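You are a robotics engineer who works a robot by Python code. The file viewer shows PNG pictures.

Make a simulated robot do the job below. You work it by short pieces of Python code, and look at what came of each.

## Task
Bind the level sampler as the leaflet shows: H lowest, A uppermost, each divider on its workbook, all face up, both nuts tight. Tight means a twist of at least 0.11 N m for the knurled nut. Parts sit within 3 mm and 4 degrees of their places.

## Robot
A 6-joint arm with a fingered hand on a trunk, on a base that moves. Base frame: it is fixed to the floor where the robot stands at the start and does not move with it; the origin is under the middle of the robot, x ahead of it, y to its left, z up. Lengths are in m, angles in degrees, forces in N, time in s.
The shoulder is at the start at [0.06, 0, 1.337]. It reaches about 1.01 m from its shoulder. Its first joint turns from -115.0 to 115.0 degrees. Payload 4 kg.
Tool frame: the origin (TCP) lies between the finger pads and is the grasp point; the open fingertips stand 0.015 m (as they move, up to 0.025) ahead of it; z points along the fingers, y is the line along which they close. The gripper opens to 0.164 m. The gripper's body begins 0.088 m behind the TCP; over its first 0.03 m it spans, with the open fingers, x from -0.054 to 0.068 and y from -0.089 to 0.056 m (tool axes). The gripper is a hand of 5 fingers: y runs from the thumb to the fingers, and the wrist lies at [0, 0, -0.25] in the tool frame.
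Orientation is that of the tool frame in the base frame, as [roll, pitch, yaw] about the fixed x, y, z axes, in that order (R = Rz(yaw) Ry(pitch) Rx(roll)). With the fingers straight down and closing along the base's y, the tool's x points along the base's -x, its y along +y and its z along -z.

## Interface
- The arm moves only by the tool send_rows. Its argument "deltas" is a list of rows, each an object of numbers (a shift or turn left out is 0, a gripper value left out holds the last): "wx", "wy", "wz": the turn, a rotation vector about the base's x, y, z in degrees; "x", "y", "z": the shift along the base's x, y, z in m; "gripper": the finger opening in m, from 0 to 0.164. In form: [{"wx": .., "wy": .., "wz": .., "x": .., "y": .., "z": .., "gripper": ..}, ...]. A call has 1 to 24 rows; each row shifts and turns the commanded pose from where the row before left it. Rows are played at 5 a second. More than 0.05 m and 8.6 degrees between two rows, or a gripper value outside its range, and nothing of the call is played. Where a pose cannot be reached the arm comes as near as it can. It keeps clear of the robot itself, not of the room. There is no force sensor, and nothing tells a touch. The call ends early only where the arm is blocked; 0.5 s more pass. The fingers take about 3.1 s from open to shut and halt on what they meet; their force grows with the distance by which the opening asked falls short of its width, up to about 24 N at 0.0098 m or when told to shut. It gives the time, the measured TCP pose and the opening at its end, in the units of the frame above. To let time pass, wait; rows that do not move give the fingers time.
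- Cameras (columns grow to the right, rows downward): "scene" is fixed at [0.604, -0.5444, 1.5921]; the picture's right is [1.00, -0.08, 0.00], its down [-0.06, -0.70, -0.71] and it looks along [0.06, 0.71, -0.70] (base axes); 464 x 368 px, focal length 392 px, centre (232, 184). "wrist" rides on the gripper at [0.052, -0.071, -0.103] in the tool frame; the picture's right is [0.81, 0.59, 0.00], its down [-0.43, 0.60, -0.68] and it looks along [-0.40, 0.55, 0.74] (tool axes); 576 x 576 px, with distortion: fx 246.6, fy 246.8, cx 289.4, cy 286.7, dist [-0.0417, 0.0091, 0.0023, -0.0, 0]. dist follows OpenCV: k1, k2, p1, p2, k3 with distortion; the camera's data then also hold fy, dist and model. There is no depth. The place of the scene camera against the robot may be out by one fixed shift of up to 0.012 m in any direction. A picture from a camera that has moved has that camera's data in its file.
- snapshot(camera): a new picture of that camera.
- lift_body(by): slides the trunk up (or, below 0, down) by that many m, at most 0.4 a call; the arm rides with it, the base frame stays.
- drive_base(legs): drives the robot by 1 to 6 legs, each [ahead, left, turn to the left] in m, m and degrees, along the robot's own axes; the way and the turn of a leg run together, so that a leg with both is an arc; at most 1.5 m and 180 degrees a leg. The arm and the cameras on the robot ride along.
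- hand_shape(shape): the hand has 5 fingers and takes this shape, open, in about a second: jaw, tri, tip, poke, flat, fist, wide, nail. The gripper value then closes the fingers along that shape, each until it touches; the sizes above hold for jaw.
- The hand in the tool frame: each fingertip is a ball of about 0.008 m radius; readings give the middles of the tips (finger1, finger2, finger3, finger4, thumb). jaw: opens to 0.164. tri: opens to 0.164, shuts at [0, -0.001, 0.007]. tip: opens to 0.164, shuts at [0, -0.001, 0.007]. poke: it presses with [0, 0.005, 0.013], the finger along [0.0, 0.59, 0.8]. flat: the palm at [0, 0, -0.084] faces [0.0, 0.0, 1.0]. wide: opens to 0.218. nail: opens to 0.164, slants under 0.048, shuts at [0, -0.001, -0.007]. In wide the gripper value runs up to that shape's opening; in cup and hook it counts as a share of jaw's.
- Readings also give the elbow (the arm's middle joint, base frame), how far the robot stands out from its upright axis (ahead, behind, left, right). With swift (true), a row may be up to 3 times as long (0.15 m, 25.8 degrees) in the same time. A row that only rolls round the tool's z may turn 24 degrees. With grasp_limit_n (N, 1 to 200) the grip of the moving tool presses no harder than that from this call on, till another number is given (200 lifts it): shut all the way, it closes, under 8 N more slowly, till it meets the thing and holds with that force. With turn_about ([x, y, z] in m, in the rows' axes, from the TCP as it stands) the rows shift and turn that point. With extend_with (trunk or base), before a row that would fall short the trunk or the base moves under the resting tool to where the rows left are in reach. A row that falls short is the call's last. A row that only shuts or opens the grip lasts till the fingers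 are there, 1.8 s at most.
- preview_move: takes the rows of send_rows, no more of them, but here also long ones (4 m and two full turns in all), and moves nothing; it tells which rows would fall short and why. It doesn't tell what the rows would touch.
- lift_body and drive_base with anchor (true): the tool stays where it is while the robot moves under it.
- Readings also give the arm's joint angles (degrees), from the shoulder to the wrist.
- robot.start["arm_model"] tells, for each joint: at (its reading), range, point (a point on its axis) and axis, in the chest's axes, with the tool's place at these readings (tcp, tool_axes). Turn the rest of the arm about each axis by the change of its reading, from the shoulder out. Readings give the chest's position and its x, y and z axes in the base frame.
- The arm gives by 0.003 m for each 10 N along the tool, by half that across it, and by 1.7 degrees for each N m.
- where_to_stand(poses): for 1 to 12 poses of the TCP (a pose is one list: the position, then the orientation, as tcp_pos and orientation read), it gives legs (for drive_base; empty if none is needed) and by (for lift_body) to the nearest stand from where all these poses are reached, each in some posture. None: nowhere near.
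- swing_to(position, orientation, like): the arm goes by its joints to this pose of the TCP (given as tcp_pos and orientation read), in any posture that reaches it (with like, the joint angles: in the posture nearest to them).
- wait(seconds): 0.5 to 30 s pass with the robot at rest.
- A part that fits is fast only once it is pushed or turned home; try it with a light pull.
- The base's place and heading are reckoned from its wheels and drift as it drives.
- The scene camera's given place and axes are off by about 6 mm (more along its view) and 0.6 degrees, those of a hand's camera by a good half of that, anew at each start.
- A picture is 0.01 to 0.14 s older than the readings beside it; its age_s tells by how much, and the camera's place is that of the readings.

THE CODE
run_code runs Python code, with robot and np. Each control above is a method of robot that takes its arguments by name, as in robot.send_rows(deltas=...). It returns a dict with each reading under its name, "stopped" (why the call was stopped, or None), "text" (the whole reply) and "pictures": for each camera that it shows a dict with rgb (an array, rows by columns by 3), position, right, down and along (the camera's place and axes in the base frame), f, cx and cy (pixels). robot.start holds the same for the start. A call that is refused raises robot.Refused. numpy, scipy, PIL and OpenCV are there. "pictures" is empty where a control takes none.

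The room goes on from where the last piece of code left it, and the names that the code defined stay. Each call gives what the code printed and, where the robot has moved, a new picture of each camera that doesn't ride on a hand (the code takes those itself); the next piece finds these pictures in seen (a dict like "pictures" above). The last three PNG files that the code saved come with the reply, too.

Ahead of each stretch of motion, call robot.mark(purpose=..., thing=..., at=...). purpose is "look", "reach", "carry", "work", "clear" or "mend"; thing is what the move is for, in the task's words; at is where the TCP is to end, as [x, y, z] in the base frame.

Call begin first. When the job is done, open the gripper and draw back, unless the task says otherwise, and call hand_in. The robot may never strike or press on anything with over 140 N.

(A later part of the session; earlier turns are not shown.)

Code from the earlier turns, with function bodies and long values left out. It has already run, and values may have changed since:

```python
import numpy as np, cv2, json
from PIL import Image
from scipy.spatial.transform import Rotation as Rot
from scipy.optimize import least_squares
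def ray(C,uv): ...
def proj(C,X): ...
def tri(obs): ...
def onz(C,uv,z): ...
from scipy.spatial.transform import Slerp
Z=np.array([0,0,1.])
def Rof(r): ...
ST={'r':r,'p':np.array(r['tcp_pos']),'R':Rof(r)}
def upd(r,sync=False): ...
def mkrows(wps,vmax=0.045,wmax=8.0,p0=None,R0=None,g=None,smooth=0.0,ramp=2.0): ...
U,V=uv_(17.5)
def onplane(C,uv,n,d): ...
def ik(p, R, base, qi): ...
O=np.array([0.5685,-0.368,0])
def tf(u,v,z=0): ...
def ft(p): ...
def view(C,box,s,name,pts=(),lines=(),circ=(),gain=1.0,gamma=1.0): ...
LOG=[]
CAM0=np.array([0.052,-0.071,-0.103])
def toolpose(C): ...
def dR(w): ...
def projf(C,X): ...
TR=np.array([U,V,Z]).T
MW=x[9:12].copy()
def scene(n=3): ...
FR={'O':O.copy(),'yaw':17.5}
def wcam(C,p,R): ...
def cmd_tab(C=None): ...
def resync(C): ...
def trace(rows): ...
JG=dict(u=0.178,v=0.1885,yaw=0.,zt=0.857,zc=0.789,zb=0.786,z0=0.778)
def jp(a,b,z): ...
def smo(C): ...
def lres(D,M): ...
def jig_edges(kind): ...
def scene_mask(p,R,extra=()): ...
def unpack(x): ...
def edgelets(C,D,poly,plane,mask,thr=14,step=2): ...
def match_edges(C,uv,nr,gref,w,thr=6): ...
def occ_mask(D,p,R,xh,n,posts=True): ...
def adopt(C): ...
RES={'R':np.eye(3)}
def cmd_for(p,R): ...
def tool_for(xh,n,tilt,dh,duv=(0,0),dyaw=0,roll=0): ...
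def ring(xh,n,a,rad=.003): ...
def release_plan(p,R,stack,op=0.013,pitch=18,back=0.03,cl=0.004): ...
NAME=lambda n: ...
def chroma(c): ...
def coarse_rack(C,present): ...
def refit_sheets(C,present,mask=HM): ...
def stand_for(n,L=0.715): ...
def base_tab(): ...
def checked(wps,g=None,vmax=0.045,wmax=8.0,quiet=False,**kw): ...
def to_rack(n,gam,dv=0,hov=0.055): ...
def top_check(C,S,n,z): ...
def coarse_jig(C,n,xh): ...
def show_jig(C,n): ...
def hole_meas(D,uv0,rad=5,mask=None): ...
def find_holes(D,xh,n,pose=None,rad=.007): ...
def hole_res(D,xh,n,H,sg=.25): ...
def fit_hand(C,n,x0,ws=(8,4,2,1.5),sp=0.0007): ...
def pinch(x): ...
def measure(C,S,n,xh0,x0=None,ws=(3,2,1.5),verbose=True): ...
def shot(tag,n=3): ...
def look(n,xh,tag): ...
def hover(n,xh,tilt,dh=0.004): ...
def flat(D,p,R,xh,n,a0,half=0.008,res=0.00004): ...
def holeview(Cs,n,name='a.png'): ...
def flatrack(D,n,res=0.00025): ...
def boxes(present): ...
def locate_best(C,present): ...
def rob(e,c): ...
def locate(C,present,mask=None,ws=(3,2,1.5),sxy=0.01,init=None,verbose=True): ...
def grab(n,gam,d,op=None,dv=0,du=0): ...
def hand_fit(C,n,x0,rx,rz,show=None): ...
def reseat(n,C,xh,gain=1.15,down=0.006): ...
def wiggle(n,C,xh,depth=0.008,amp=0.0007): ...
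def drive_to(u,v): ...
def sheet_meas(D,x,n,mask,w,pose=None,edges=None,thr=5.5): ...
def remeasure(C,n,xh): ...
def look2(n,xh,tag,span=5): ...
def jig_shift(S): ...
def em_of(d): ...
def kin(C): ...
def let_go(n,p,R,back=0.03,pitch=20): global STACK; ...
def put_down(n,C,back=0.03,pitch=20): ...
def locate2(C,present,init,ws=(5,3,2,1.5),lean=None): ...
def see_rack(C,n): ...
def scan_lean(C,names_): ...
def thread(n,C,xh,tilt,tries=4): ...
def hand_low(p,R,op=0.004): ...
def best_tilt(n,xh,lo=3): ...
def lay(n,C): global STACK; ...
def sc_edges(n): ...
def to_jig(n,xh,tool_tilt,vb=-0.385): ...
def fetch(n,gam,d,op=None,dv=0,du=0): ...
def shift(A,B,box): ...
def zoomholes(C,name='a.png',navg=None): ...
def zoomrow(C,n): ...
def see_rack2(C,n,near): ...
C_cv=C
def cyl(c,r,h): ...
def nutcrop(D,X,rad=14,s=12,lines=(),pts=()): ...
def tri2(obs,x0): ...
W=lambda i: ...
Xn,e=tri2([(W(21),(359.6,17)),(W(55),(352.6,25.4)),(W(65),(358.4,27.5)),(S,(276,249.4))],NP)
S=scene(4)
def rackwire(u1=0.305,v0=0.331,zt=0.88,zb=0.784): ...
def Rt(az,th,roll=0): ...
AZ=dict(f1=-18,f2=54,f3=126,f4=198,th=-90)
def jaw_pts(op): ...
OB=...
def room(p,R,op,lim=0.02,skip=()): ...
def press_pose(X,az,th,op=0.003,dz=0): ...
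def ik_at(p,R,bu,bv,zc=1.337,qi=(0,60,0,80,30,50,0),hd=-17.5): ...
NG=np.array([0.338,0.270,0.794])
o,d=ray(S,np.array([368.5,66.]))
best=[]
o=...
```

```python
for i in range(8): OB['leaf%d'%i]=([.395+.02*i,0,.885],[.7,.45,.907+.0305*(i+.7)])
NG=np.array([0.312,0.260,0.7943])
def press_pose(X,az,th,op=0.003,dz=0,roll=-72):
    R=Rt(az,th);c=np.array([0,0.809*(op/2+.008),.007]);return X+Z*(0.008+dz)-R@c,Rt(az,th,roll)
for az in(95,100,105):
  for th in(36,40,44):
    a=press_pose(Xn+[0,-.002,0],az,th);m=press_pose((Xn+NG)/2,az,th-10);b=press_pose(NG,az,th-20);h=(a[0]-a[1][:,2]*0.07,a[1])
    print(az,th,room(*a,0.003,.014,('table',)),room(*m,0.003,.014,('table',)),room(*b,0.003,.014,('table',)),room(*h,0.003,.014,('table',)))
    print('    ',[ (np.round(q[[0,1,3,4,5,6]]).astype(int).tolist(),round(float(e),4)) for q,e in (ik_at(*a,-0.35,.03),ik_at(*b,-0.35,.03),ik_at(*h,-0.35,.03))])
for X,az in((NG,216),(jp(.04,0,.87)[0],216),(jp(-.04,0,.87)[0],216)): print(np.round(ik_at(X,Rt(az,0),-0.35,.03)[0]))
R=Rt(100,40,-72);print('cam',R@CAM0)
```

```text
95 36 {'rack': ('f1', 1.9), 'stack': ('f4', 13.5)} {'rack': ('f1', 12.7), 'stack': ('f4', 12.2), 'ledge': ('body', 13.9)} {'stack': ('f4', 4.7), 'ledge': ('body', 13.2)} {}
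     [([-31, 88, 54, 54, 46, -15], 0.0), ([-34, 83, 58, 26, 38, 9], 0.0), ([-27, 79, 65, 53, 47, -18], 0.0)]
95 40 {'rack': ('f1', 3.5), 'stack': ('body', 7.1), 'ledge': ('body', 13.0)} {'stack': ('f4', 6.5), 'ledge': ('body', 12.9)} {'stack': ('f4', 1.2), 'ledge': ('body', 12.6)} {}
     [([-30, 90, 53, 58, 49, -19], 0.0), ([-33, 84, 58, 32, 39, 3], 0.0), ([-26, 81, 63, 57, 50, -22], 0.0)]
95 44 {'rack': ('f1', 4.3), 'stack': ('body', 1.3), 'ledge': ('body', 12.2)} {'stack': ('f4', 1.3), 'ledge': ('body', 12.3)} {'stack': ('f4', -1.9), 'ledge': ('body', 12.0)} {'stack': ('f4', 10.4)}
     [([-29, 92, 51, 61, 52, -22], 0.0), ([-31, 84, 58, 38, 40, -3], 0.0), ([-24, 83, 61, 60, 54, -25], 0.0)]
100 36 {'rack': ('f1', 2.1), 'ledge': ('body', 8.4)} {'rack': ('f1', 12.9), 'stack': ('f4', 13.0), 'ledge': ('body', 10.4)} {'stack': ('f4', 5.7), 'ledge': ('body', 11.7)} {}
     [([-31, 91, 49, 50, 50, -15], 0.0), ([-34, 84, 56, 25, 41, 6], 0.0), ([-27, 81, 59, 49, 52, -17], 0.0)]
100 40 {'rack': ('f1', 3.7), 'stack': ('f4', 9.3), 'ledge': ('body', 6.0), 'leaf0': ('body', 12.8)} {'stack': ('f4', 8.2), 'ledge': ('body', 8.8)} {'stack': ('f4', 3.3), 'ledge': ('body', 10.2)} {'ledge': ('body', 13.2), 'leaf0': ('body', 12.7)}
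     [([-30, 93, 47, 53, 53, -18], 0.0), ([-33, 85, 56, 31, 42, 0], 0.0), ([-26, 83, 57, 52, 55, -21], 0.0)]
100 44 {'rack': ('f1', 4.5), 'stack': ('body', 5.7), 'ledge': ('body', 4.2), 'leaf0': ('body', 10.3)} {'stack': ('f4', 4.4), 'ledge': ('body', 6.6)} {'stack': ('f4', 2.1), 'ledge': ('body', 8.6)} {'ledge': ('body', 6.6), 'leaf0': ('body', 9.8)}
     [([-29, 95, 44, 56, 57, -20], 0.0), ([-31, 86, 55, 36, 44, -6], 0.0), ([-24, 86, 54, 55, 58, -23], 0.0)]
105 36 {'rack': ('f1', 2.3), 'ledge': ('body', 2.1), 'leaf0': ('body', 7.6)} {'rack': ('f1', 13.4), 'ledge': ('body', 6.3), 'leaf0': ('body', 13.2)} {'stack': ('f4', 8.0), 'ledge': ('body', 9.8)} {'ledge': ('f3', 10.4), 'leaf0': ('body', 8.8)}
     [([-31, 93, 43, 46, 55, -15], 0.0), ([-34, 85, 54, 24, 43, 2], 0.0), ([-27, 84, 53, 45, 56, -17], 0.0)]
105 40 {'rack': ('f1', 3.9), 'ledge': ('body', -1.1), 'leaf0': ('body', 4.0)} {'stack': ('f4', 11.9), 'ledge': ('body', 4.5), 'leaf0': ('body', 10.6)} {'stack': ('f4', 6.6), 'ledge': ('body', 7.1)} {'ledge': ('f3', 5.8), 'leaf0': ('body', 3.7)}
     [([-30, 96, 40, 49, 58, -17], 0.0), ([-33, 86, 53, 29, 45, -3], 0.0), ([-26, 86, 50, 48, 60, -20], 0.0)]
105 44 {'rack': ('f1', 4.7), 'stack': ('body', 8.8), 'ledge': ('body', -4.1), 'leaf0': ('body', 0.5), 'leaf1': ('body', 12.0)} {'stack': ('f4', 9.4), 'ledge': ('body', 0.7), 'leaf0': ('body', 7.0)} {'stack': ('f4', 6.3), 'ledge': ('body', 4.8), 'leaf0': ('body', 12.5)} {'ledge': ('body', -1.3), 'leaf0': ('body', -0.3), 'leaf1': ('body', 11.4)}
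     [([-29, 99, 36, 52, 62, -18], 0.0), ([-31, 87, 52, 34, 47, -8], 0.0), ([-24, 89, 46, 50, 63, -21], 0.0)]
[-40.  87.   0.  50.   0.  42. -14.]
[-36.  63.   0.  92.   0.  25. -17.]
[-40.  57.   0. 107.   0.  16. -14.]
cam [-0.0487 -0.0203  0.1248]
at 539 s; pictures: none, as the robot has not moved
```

```python
def press_pose(X,az,th,op=0.0,dz=0,roll=-72):
    R=Rt(az,th);c=np.array([0,0.809*(op/2+.008),.007]);return X+Z*(0.008+dz)-R@c,Rt(az,th,roll)
AZ0,TH0=96,42
a=press_pose(Xn+[0,.001,0],AZ0,TH0);print(room(*a,0.0,.014,('table',)))
RES['R']=np.eye(3)
robot.mark(purpose='reach',thing='knurled nut (near)',at=tf(*a[0]).tolist())
b=base_tab();BU,BV=-0.35,0.03
hov=a[0]-a[1][:,2]*0.06+np.array([-0.025,0,0.085]);pe=tf(*hov)-(BU-b[0])*U-(BV-b[1])*V;Re=TR@a[1]
sl=Slerp([0,1],Rot.from_matrix([ST['R'],Re]))
p1=ST['p']+Z*0.065-V*0.03+U*0.015
rows,_,_=mkrows([(p1,sl(0.2).as_matrix()),(pe,Re)]);print(trace(rows)[::3],ft(pe))
checked([(p1,sl(0.2).as_matrix())],quiet=True)
r=upd(robot.hand_shape(shape='jaw'));print(r['fingertips'],r['opening'])
checked([(pe,Re)],g=0.0,quiet=True)
drive_to(BU,BV);C=shot('nut1 a');resync(C);C['S']=scene();print(ST['r']['opening'],ST['r']['fingertips'])
view(wcam(C,*cmd_tab(C)),(0,0,576,576),2,'a.png',lines=cyl(Xn-[0,0,.01],.01,.01)+rackwire(.306,.331,.886),pts=[jp([-.04,.04],0,JG['zt'])]);
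```

```text
{'rack': ('f1', 3.0), 'stack': ('body', 5.8), 'ledge': ('body', 11.2)}
[[-39  83  78 103  62  20]
 [-35  73  82  89  60  12]
 [-31  71  79  75  57   0]
 [-27  69  78  64  54 -14]
 [-25  68  78  59  51 -25]] [ 0.2666 -0.1462  0.9415]
[[0.0857, -0.0282, 0.0057], [0.0512, 0.0712, 0.0077], [-0.0518, 0.0715, 0.0084], [-0.0875, -0.0277, 0.0064], [-0.0003, -0.0883, 0.0085]] 0.1571
drove [-0.104  0.403  0.   ] base [-0.3489  0.0343] t 548.0
0.0 [[0.0096, -0.0033, 0.0111], [0.0051, 0.0079, 0.0118], [-0.0067, 0.0092, 0.0122], [-0.0089, -0.0029, 0.0114], [-0.0004, -0.0109, 0.0093]]
at 548 s; pictures: scene, a.png
```

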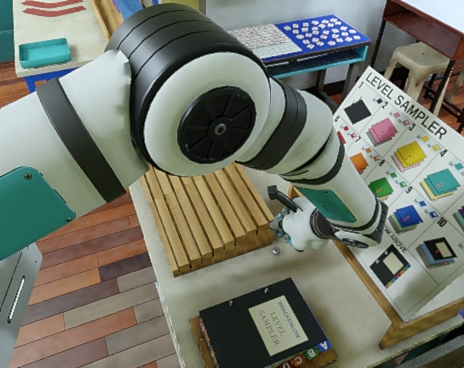

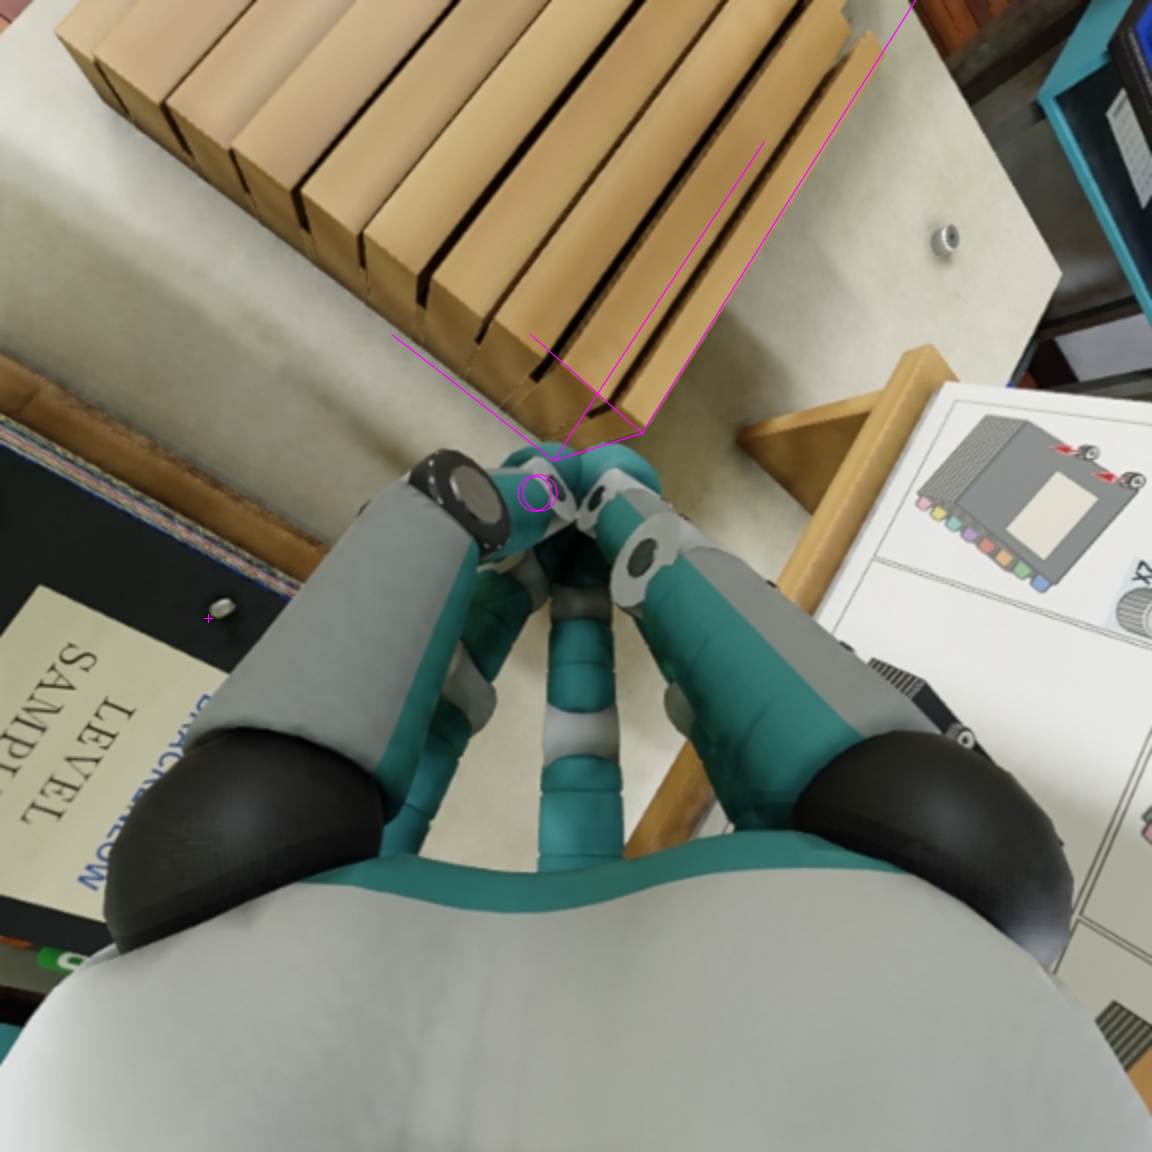

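```python
def gv(C,box,s,step=10):
    im=view(C,box,s,None).copy();x0,y0,x1,y1=box
    for x in range((x0//step+1)*step,x1,step):
        X=int((x-x0+.5)*s);cv2.line(im,(X,0),(X,6),(255,255,0),1);cv2.putText(im,str(x),(X-12,18),0,.35,(255,255,0),1)
        for y in range((y0//step+1)*step,y1,step): cv2.circle(im,(X,int((y-y0+.5)*s)),1,(0,255,255),-1)
    for y in range((y0//step+1)*step,y1,step): cv2.putText(im,str(y),(2,int((y-y0+.5)*s)+4),0,.35,(255,255,0),1)
    return im
Image.fromarray(gv(C,(100,60,340,240),6)).save('a.png')
Image.fromarray(gv(C_cv,(190,0,400,190),6)).save('b.png')
Image.fromarray(np.hstack([gv(C,(0,270,130,400),6),gv(C,(420,90,550,220),6)])).save('c.png')
```

```text
at 548 s; pictures: a.png, b.png, c.png
```

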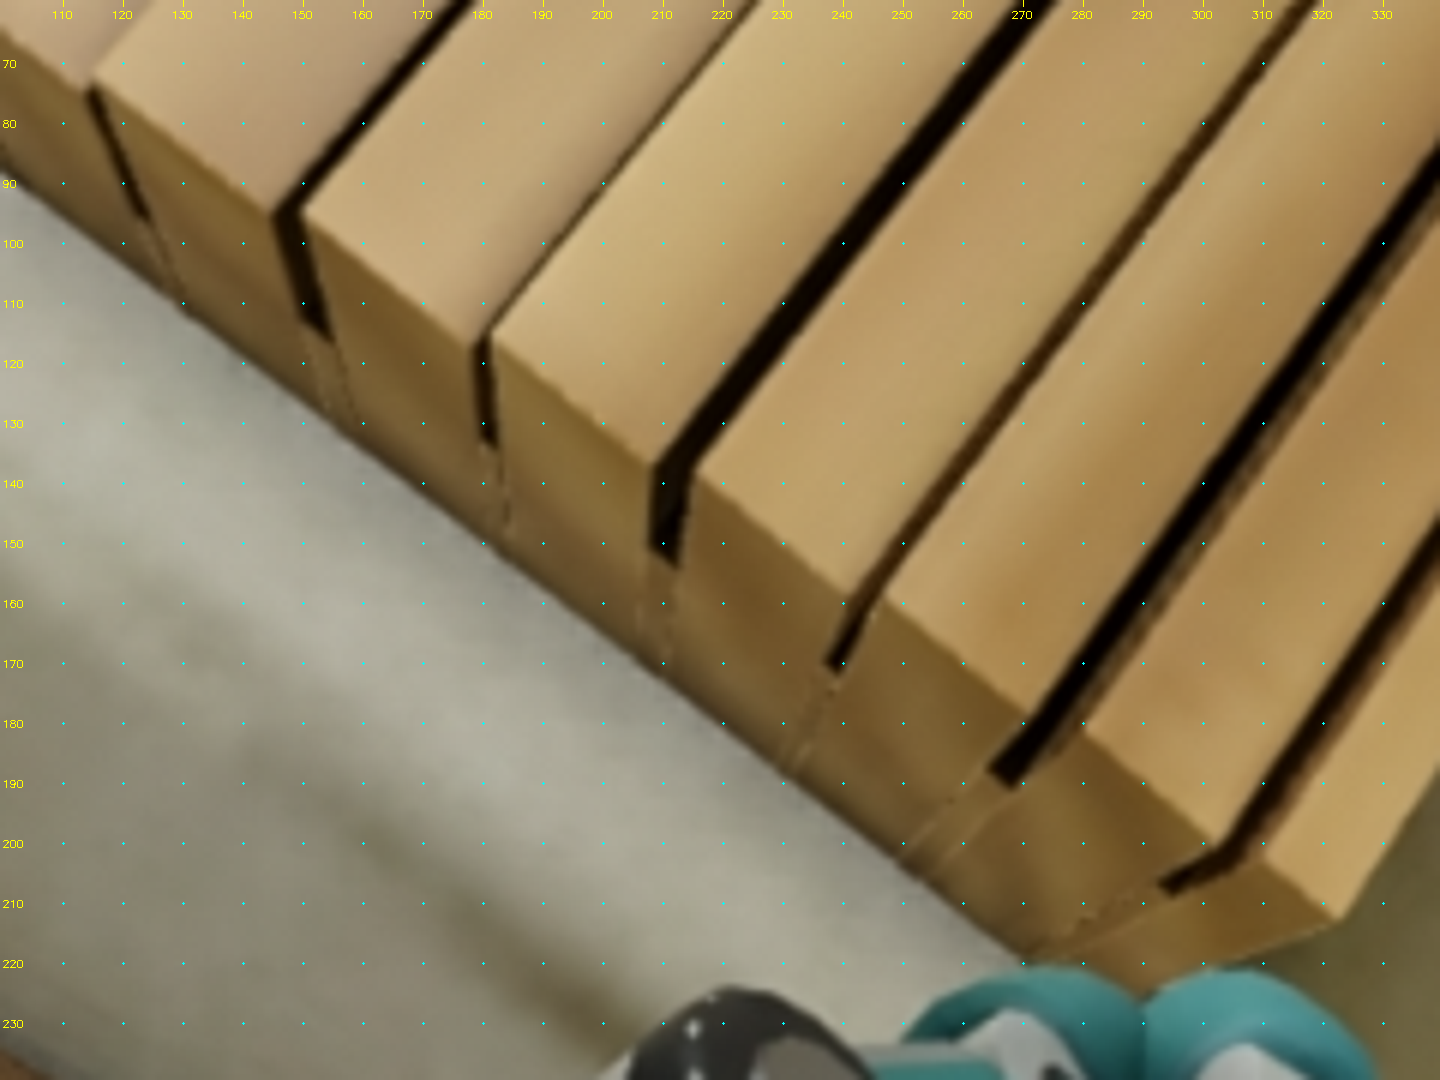

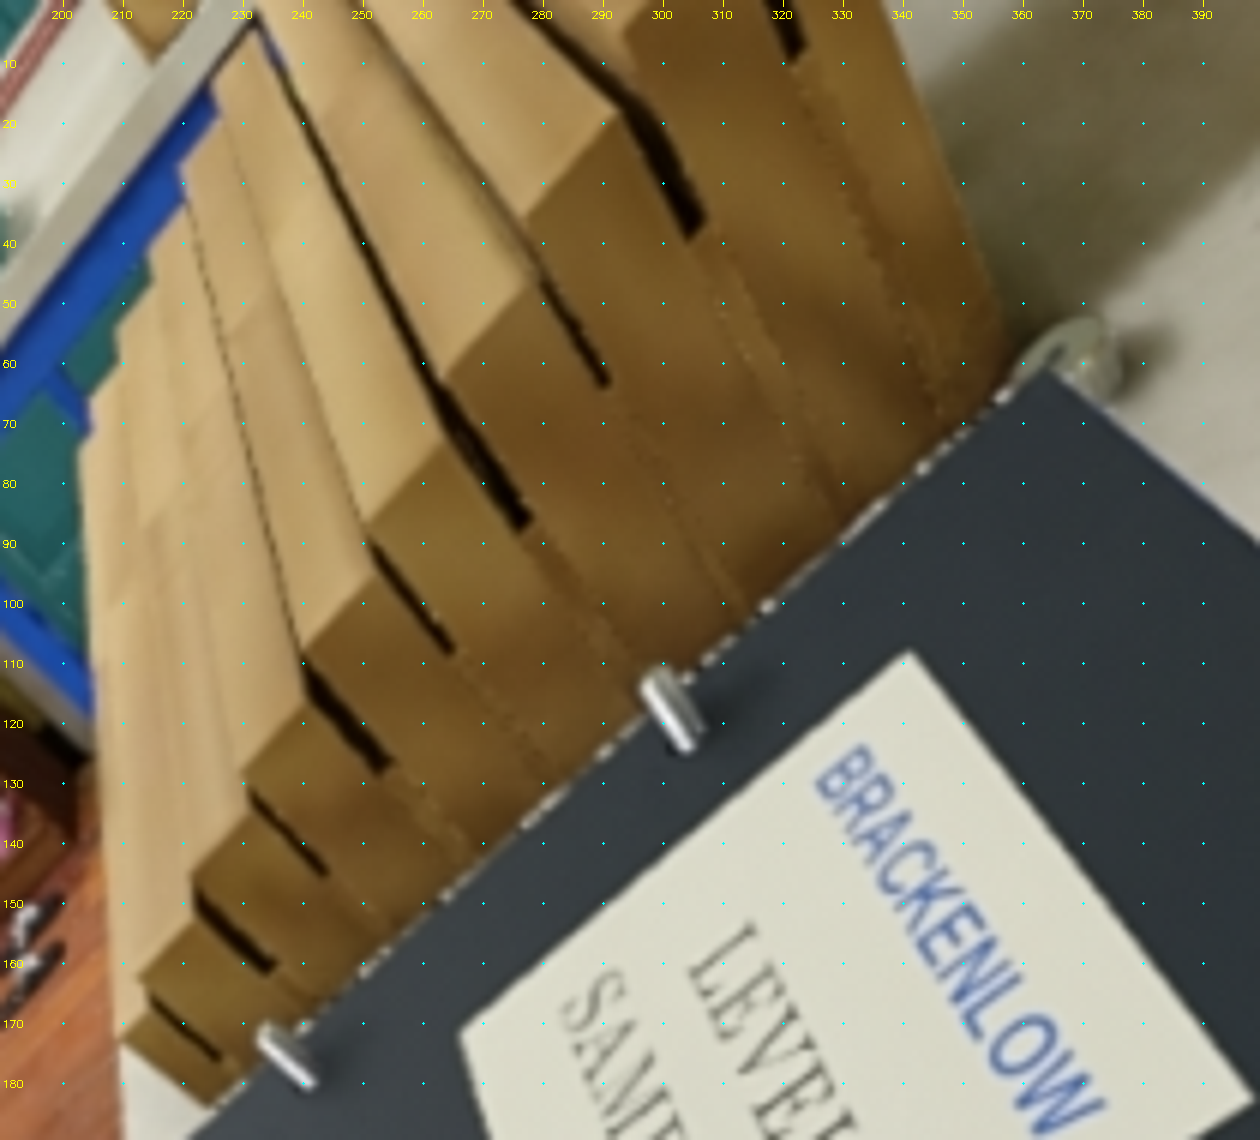

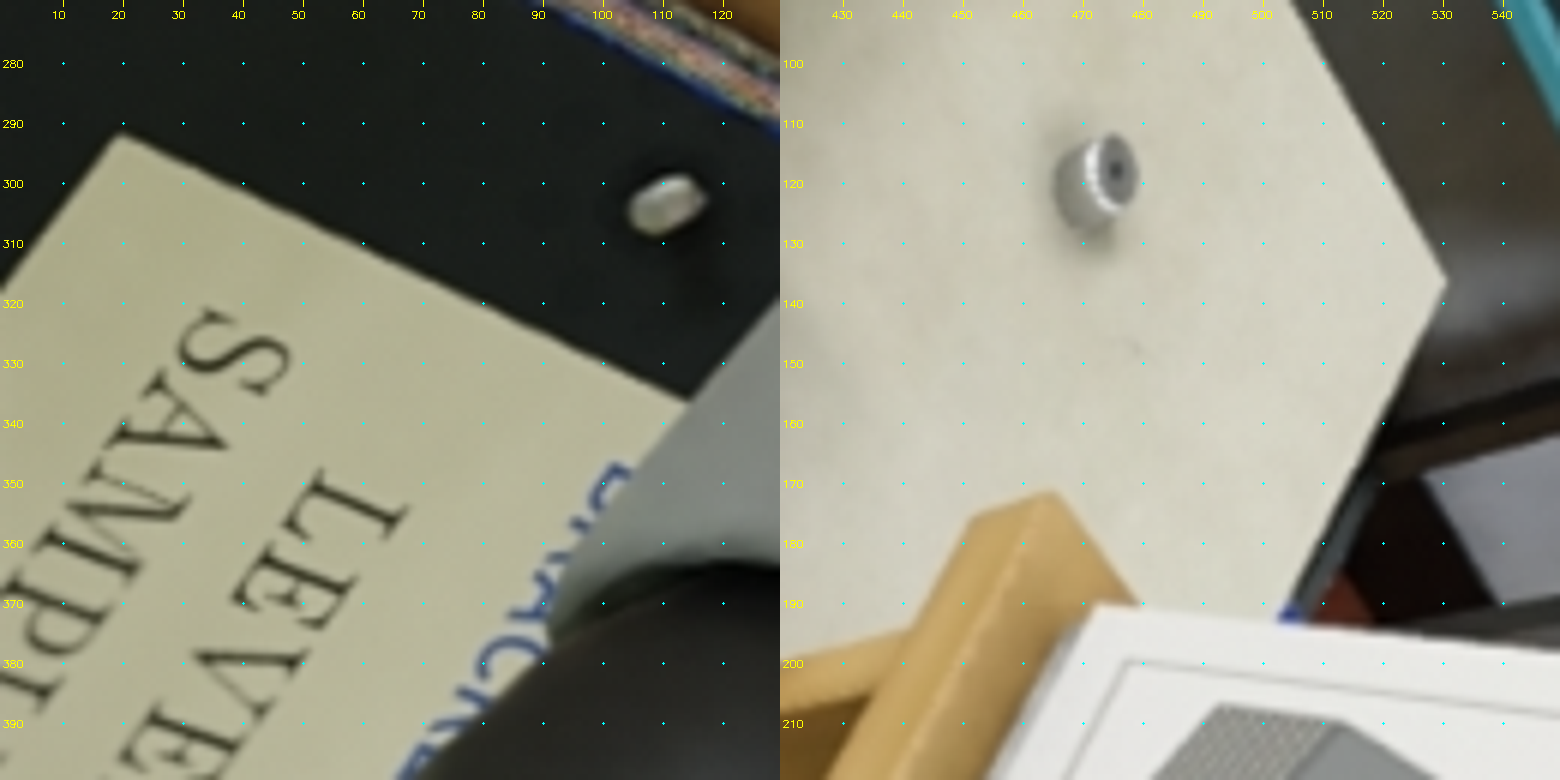

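```python
Dcv=wcam(C_cv,*C_cv['pose'])
def onv(D,q,v):
    o,d=ray(D,np.array(q,float));return o+d*(v-o[1])/d[1]
pairs=[((293.5,207.3),(322.3,9.0)),((266.2,189.0),(305.6,37.5)),((238.0,170.8),(290.3,63.5)),((210,152),(276.7,86.8)),((181.2,133.5),(264.7,108)),((152.7,114.5),(253.7,127.2)),((123.6,96),(243.6,145)),((280.3,181),(293.3,5)),((247,158.7),(277.2,35.5)),((215.5,137.5),(263.5,62.5)),((181.5,114.5),(251,85.8)),((150,94),(240.2,107.5))]
p0,R0=cmd_tab(C)
def f(x):
    D=wcam(C,p0+x[:3],dR(x[3:6])@R0);X=np.array([onv(Dcv,b,0.331+x[6]) for a,b in pairs]+[onz(Dcv,np.array([265.8,171.7]),0.85),jp(.04,0,JG['zt'])[0]])
    return np.r_[(projf(D,X)-np.array([a for a,b in pairs]+[(19.5,291.2),(107.7,305.3)])).ravel()/.6,x/[.03,.03,.004,.02,.02,.03,.003]]
so=least_squares(f,np.zeros(7),x_scale=.01);x=so.x;print(np.round(x[[0,1,2,6]]*1e3,1),np.round(np.degrees(x[3:6]),2),np.round(so.fun*.6,1))
C['pose']=(p0+x[:3],dR(x[3:6])@R0);D=wcam(C,*C['pose']);VR=0.331+x[6]
print(np.round([onv(Dcv,b,VR) for a,b in pairs],4));print('corner',onv(D,(322.8,212.6),VR),'far nut',tri([(D,np.array([475.4,117.6])),(S,np.array([267.9,146.85]))]),'ledge',tri([(D,np.array([464.6,171.3])),(S,np.array([285.4,173]))]))
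print('foot',onv(D,(270,219.5),VR),onv(D,(180,148.8),VR),onv(D,(110,96),VR))
```

```text
[ 4.2 -0.4 -2.6 -0.6] [-1.76  3.17  0.36] [ 0.5 -0.   0.3 -0.1  0.1 -0.9 -0.4 -0.9  0.1 -0.8  0.1 -0.4  0.3 -0.6 -0.2  0.2  0.2  0.3 -1.   0.2  0.7  1.7 -0.1  1.3 -0.9  1.3  0.5 -1.6  0.1
 -0.  -0.4 -0.9  1.7  0.1 -0.1]
[[0.2897 0.3304 0.8557]
 [0.2625 0.3304 0.8481]
 [0.2345 0.3304 0.8404]
 [0.2067 0.3304 0.8327]
 [0.1792 0.3304 0.8246]
 [0.1515 0.3304 0.8167]
 [0.1235 0.3304 0.8087]
 [0.266  0.3304 0.8779]
 [0.2377 0.3304 0.8702]
 [0.2099 0.3304 0.8621]
 [0.1826 0.3304 0.8548]
 [0.1552 0.3304 0.8467]]
corner [0.3054 0.3304 0.885 ] far nut (array([0.4911, 0.7266, 0.742 ]), [array([0.5, 0.6]), array([-0.4,  0.1])]) ledge (array([0.3985, 0.4542, 0.8912]), [array([ 0. , -0.4]), array([0.1, 0. ])])
foot [0.288  0.3304 0.7808] [0.1743 0.3304 0.7841] [0.1019 0.3304 0.7819]
at 548 s; pictures: none, as the robot has not moved
```

```python
print('reading vs cmd',np.round((np.array(ST['r']['tcp_pos'])-ST['p'])*1e3,1),np.round(np.degrees(Rot.from_matrix(TR.T@Rof(ST['r'])@ST['R'].T@TR).as_rotvec()),2))
XF=onz(S,np.array([267.9,146.85]),0.7943);print(XF)
tc=onz(S,np.array([291.3,121.3]),0.784);print('table corner',tc)
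def f(x):
    D=wcam(C,p0+x[:3],dR(x[3:6])@R0);X=np.array([onv(Dcv,b,0.331+x[6]) for a,b in pairs]+[onz(Dcv,np.array([265.8,171.7]),0.85),jp(.04,0,JG['zt'])[0],XF])
    ft_=[(onv(D,q,0.331+x[6])[2]-0.784)/.0015 for q in((270,219.5),(180,148.8),(110,96))]
    return np.r_[(projf(D,X)-np.array([a for a,b in pairs]+[(19.5,291.2),(107.7,305.3),(475.4,117.6)])).ravel()/.6,ft_,x/[.03,.03,.004,.02,.02,.03,.003]]
so=least_squares(f,np.zeros(7),x_scale=.01);x=so.x;print(np.round(x[[0,1,2,6]]*1e3,1),np.round(np.degrees(x[3:6]),2),np.round(so.fun*.6,1))
C['pose']=(p0+x[:3],dR(x[3:6])@R0);D=wcam(C,*C['pose']);VR=0.331+x[6]
print('corner',onv(D,(322.8,212.6),VR),'ledge',tri([(D,np.array([464.6,171.3])),(S,np.array([285.4,173]))]))
print('MW',np.degrees(MW),'in table',np.degrees(R0@MW),'residual in tool',np.degrees(R0.T@x[3:6]))
lr=LOG[173];print('level-pose residual in tool',np.degrees(lr['pose'][1].T@(-Rot.from_matrix(np.eye(3)).as_rotvec())), np.degrees(LOG[172]['pose'][1].T@LOG[172]['x'][3:6]))
```

```text
reading vs cmd [-0.4  0.8 -0.1] [-0.6   2.12  0.9 ]
[0.4612 0.6705 0.7943]
table corner [0.6034 0.7761 0.784 ]
[ 3.2 -1.9  0.8  1.2] [-0.74  2.3   0.34] [-0.5 -0.4 -0.3 -0.3 -0.2 -0.9 -0.5 -0.8  0.  -0.7  0.1 -0.2  0.1 -0.6 -0.3  0.   0.6  0.4 -0.2  0.4  1.7  2.   0.9  1.6 -2.   1.4  0.6 -1.9  0.2
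 -1.1 -0.1  0.6 -0.6  0.1 -0.   0.1 -0.4  1.2  0.1  0.2]
corner [0.3067 0.3322 0.885 ] ledge (array([0.3834, 0.4319, 0.9161]), [array([-0. ,  0.1]), array([-0., -0.])])
MW [ 0.2423 -0.088  -0.0423] in table [-0.0258  0.1613  0.2039] residual in tool [ 1.7351 -1.0828  1.3285]
level-pose residual in tool [0. 0. 0.] [ 1.8718 -0.1859  0.7538]
at 548 s; pictures: none, as the robot has not moved
```

```python
def sync(C):
    p,R=toolpose(C);ST['R']=Rot.from_matrix([R,Rof(ST['r'])]).mean().as_matrix();ST['p']=(p+np.array(ST['r']['tcp_pos']))/2;C['cmd']=(ST['p'].copy(),ST['R'].copy());RES['R']=np.eye(3)
sync(C);p0,R0=cmd_tab(C)
def f(x):
    D=wcam(C,p0+x[:3],dR(x[3:6])@R0);X=np.array([onv(Dcv,b,0.331+x[6]) for a,b in pairs]+[onz(Dcv,np.array([265.8,171.7]),0.85),jp(.04,0,JG['zt'])[0],XF])
    ft_=[(onv(D,q,0.331+x[6])[2]-0.784)/.0015 for q in((270,219.5),(180,148.8),(110,96))]
    return np.r_[(projf(D,X)-np.array([a for a,b in pairs]+[(19.5,291.2),(107.7,305.3),(475.4,117.6)])).ravel()/1.0,ft_,x/[.03,.03,.004,.004,.004,.03,.003]]
so=least_squares(f,np.zeros(7),x_scale=.01);x=so.x;print(np.round(x[[0,1,2,6]]*1e3,1),np.round(np.degrees(x[3:6]),2))
C['pose']=(p0+x[:3],dR(x[3:6])@R0);adopt(C);RES['R']=np.eye(3);print(O,FR['yaw'],base_tab())
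def tips(): return np.array(ST['r']['fingertips'])
TC=(tips()[2]+tips()[3])/2;print(TC)
def press_pose(X,az,th,dz=0):
    R=Rt(az,th,-72);return X+Z*(0.008+dz)-R@TC,R
a=press_pose(Xn+[0,.001,0],AZ0,TH0);print(room(*a,0.004,.014,('table',)))
h=(a[0]-a[1][:,2]*0.055+Z*0.008+[-0.006,0,0],a[1]);print(room(*h,0.004,.03),h[0])
Dh=wcam(C,*h);print(proj(Dh,Xn[None]))
checked([cmd_for(*h)],vmax=0.02,quiet=True);C=shot('nut1 b');C['S']=scene()
view(wcam(C,*cmd_tab(C)),(150,100,450,350),4,'a.png',lines=cyl(Xn-[0,0,.01],.01,.01)+rackwire(.306,.331,.886));print(tips())
```

```text
[ 3.2 -2.2  0.7  1.1] [-0.05  0.09 -0.63]
[ 0.5712 -0.3504 -0.0036] 19.621228919115257 [-0.3483  0.0391  0.0036]
[-0.0078  0.0032  0.0118]
{'rack': ('f1', 3.3), 'stack': ('f4', 6.6), 'ledge': ('body', 11.7)}
{'stack': ('f4', 16.7), 'ledge': ('body', 23.9), 'leaf0': ('body', 26.5)} [0.3046 0.271  0.8656]
[[282.5288 227.9059]]
[[ 0.0063 -0.0026  0.0122]
 [ 0.0058  0.0067  0.011 ]
 [-0.0048  0.0059  0.0112]
 [-0.0061 -0.0028  0.0101]
 [-0.0007 -0.0092  0.0074]]
at 550 s; pictures: scene, a.png
```

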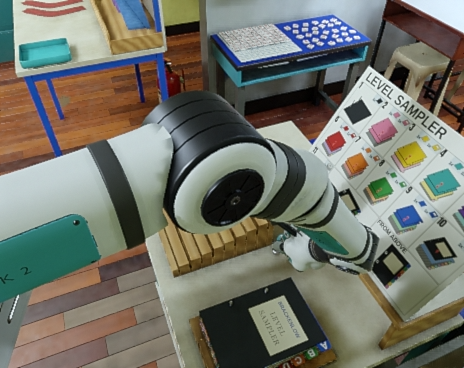

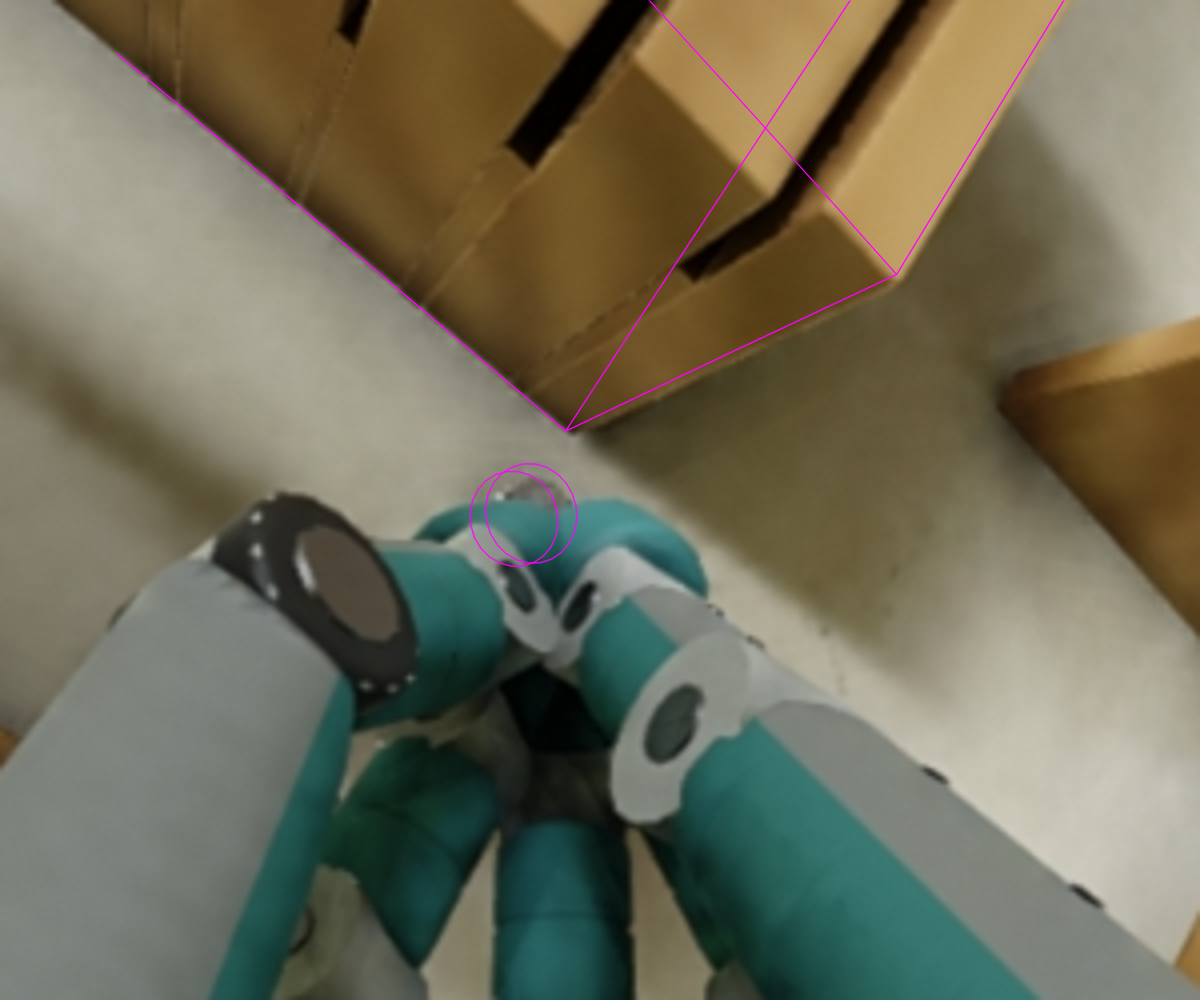

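```python
VR=0.3318
RP={k:onv(Dcv,b,VR) for k,(a_,b) in zip(['s8','s7','s6','s5','s4','s3','s2','w8','w7','w6','w5','w4'],pairs)}
Da=wcam(LOG[-2],*LOG[-2]['pose']);RP['top']=onv(Da,(322.8,212.6),VR);RP['foot']=np.r_[RP['top'][:2],0.784];print(RP['top'])
def fitpose(C,obs,sig=(.02,.02,.002,.004,.004,.01),sg=.7):
    p0,R0=cmd_tab(C);X=np.array([o[0] for o in obs]);Q=np.array([o[1] for o in obs],float)
    so=least_squares(lambda x:np.r_[(projf(wcam(C,p0+x[:3],dR(x[3:6])@R0),X)-Q).ravel()/sg,x/np.array(sig)],np.zeros(6),x_scale=.01);x=so.x
    print('pose off',np.round(x[:3]*1e3,1),np.round(np.degrees(x[3:6]),2),'res',np.round(so.fun[:-6]*sg,1));C['pose']=(p0+x[:3],dR(x[3:6])@R0);return x
x=fitpose(C,[(RP['s8'],(321,167.5)),(RP['s7'],(279,138.75)),(RP['s6'],(236,109.25)),(RP['w8'],(308,114)),(RP['top'],(374.75,169.5)),(RP['foot'],(292.75,208))])
D=wcam(C,*C['pose']);print(np.round((np.array(ST['r']['tcp_pos'])-ST['p'])*1e3,1))
Image.fromarray(np.hstack([view(D,(262,200,302,240),18,None,lines=L) for L in((),cyl(Xn-[0,0,.01],.01,.01))])).save('a.png')
```

```text
[0.3065 0.3318 0.8855]
pose off [-1.7 -0.2  0.6] [ 0.13  0.21 -0.43] res [-0.5 -0.5  0.4 -0.4 -0.3 -1.   0.   1.3  0.2  0.2  0.1  0.2]
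[-1.3  3.1 -0.1]
at 550 s; pictures: a.png
```

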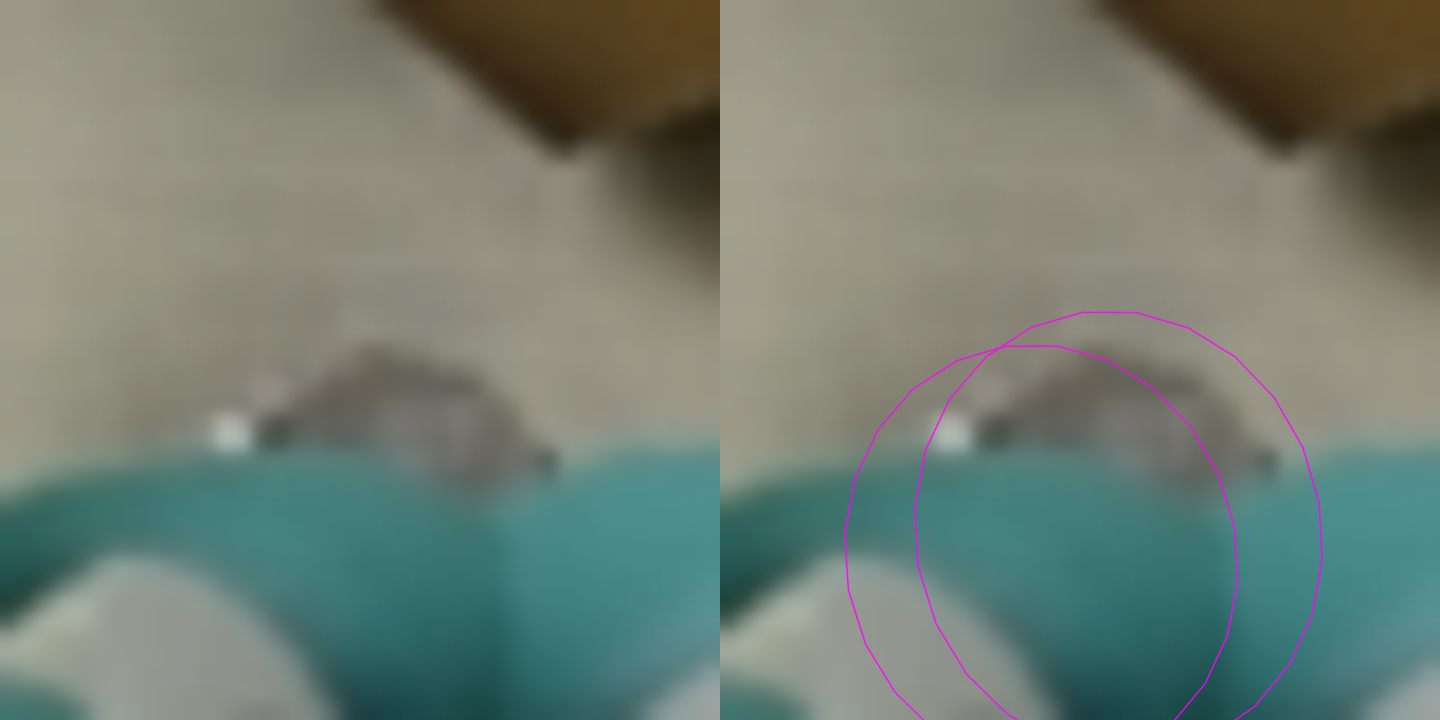

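```python
adopt(C);RES['R']=np.eye(3);TC=np.array([-0.006,0.0018,0.0108]);Xn1=Xn+[0,-0.0003,0]
a=press_pose(Xn1+[0,.0012,0],AZ0,TH0,dz=0.0025);print(room(*a,0.001,.014,('table',)))
m=press_pose(Xn1+[0,-.006,0],AZ0,TH0,dz=0.013)
checked([cmd_for(*m),cmd_for(*a)+(0.5,)],vmax=0.012,quiet=True);C=shot('nut1 c');C['S']=scene()
D=wcam(C,*cmd_tab(C));im=gv(C,(150,0,450,280),4)
for k,X in RP.items():
    q=(proj(D,X[None])[0]-[150,0]+.5)*4;cv2.drawMarker(im,(int(q[0]),int(q[1])),(255,0,255),cv2.MARKER_CROSS,9,1);print(k,np.round(proj(D,X[None])[0],1))
Image.fromarray(im).save('a.png');print(tips(),np.round((np.array(ST['r']['tcp_pos'])-ST['p'])*1e3,1))
```

```text
{'rack': ('f1', 5.4), 'stack': ('f4', 6.2), 'ledge': ('body', 10.9)}
s8 [331.4 187.6]
s7 [266.9 142. ]
s6 [196.6  93.4]
s5 [123.  43.]
s4 [ 42.9 -12.7]
s3 [-60.  -90.7]
s2 [-230.4 -230.6]
w8 [314.2 101.9]
w7 [214.2  28.7]
w6 [105.4 -50.6]
w5 [ -43.5 -180.8]
w4 [-351.4 -481.5]
top [428.6 199.8]
foot [289.7 232.8]
[[ 0.0063 -0.0026  0.0122]
 [ 0.0058  0.0067  0.011 ]
 [-0.0048  0.0059  0.0112]
 [-0.0061 -0.0028  0.0101]
 [-0.0007 -0.0092  0.0074]] [-0.8  1.2  0.7]
at 552 s; pictures: scene, a.png
```

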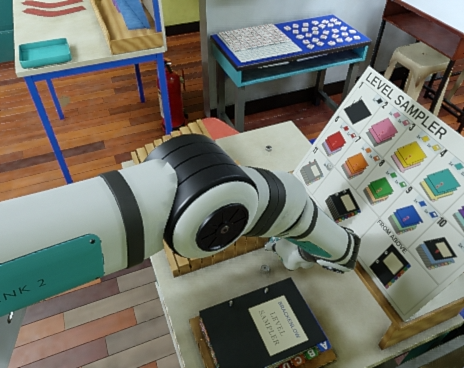

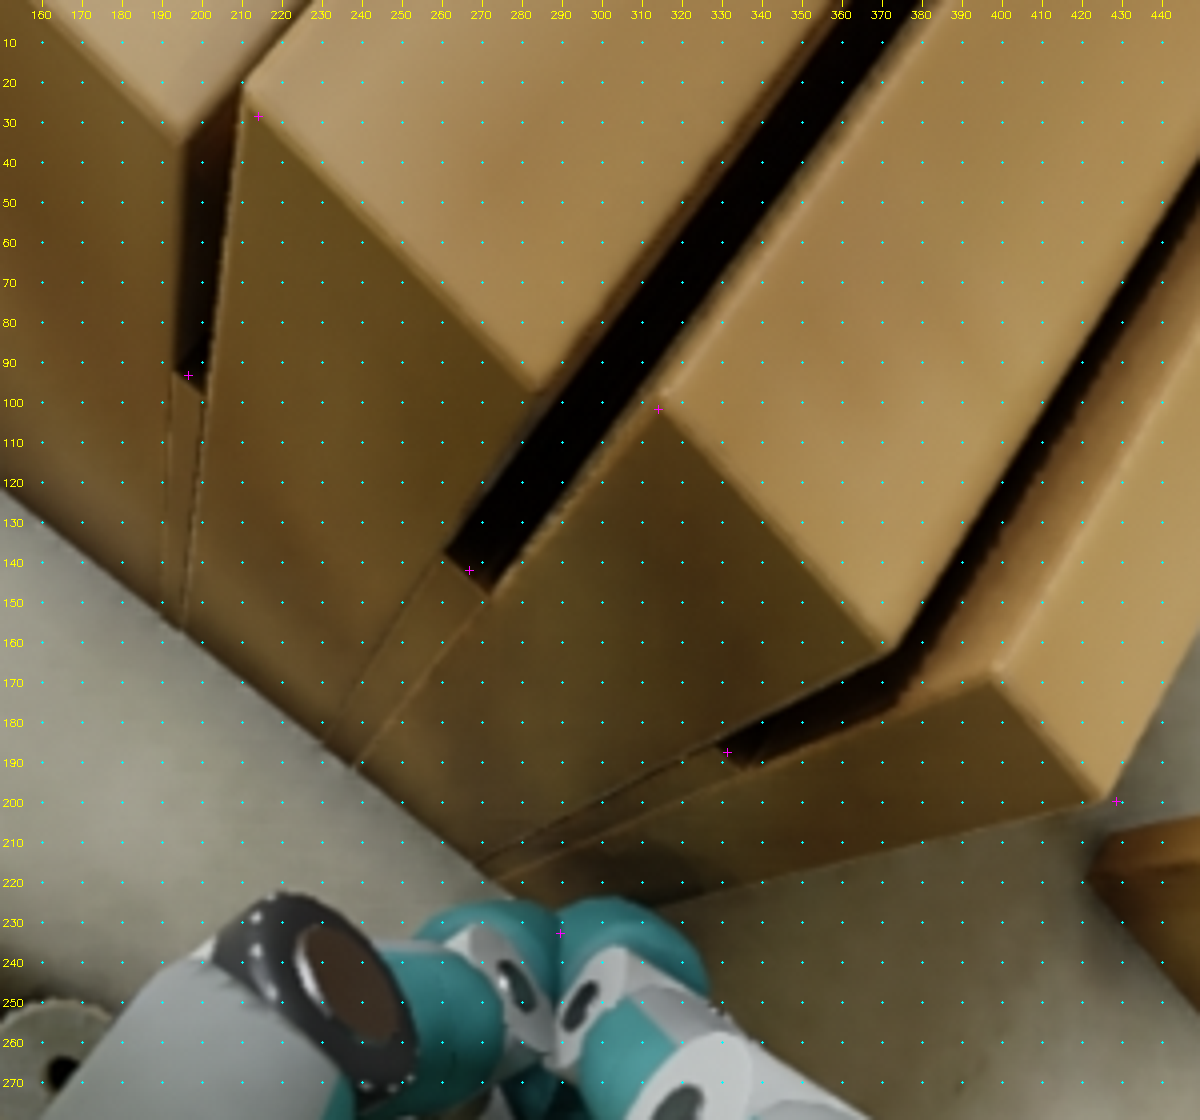

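```python
x=fitpose(C,[(RP['s8'],(331.5,188.5)),(RP['s7'],(266.3,142.7)),(RP['s6'],(196.7,95)),(RP['w8'],(314.5,99)),(RP['top'],(425.5,199.3))])
D=wcam(C,*C['pose']);view(D,(0,100,576,480),2.4,'a.png',lines=cyl(Xn-[0,0,.01],.01,.01))
S=C['S'];Image.fromarray(np.hstack([gv(LOG[-2]['S'],(235,225,315,295),9),gv(S,(235,225,315,295),9)])).save('b.png')
print(onz(D,np.array([165.5,267.5]),0.7943),onz(S,np.array([265.3,267.3]),0.7943))
p,R=C['pose'];print(np.round(p+tips()@R.T,4))
```

```text
pose off [0.2 0.2 0.3] [0.33 0.19 0.39] res [-0.9 -1.   0.2 -0.7  0.3 -1.4 -1.1  2.5  1.5 -0.3]
[0.2576 0.2721 0.7943] [0.2595 0.2718 0.7943]
[[0.3057 0.32   0.813 ]
 [0.3147 0.3177 0.8116]
 [0.3115 0.3101 0.8048]
 [0.3028 0.3095 0.8066]
 [0.2981 0.3124 0.8134]]
at 552 s; pictures: a.png, b.png
```

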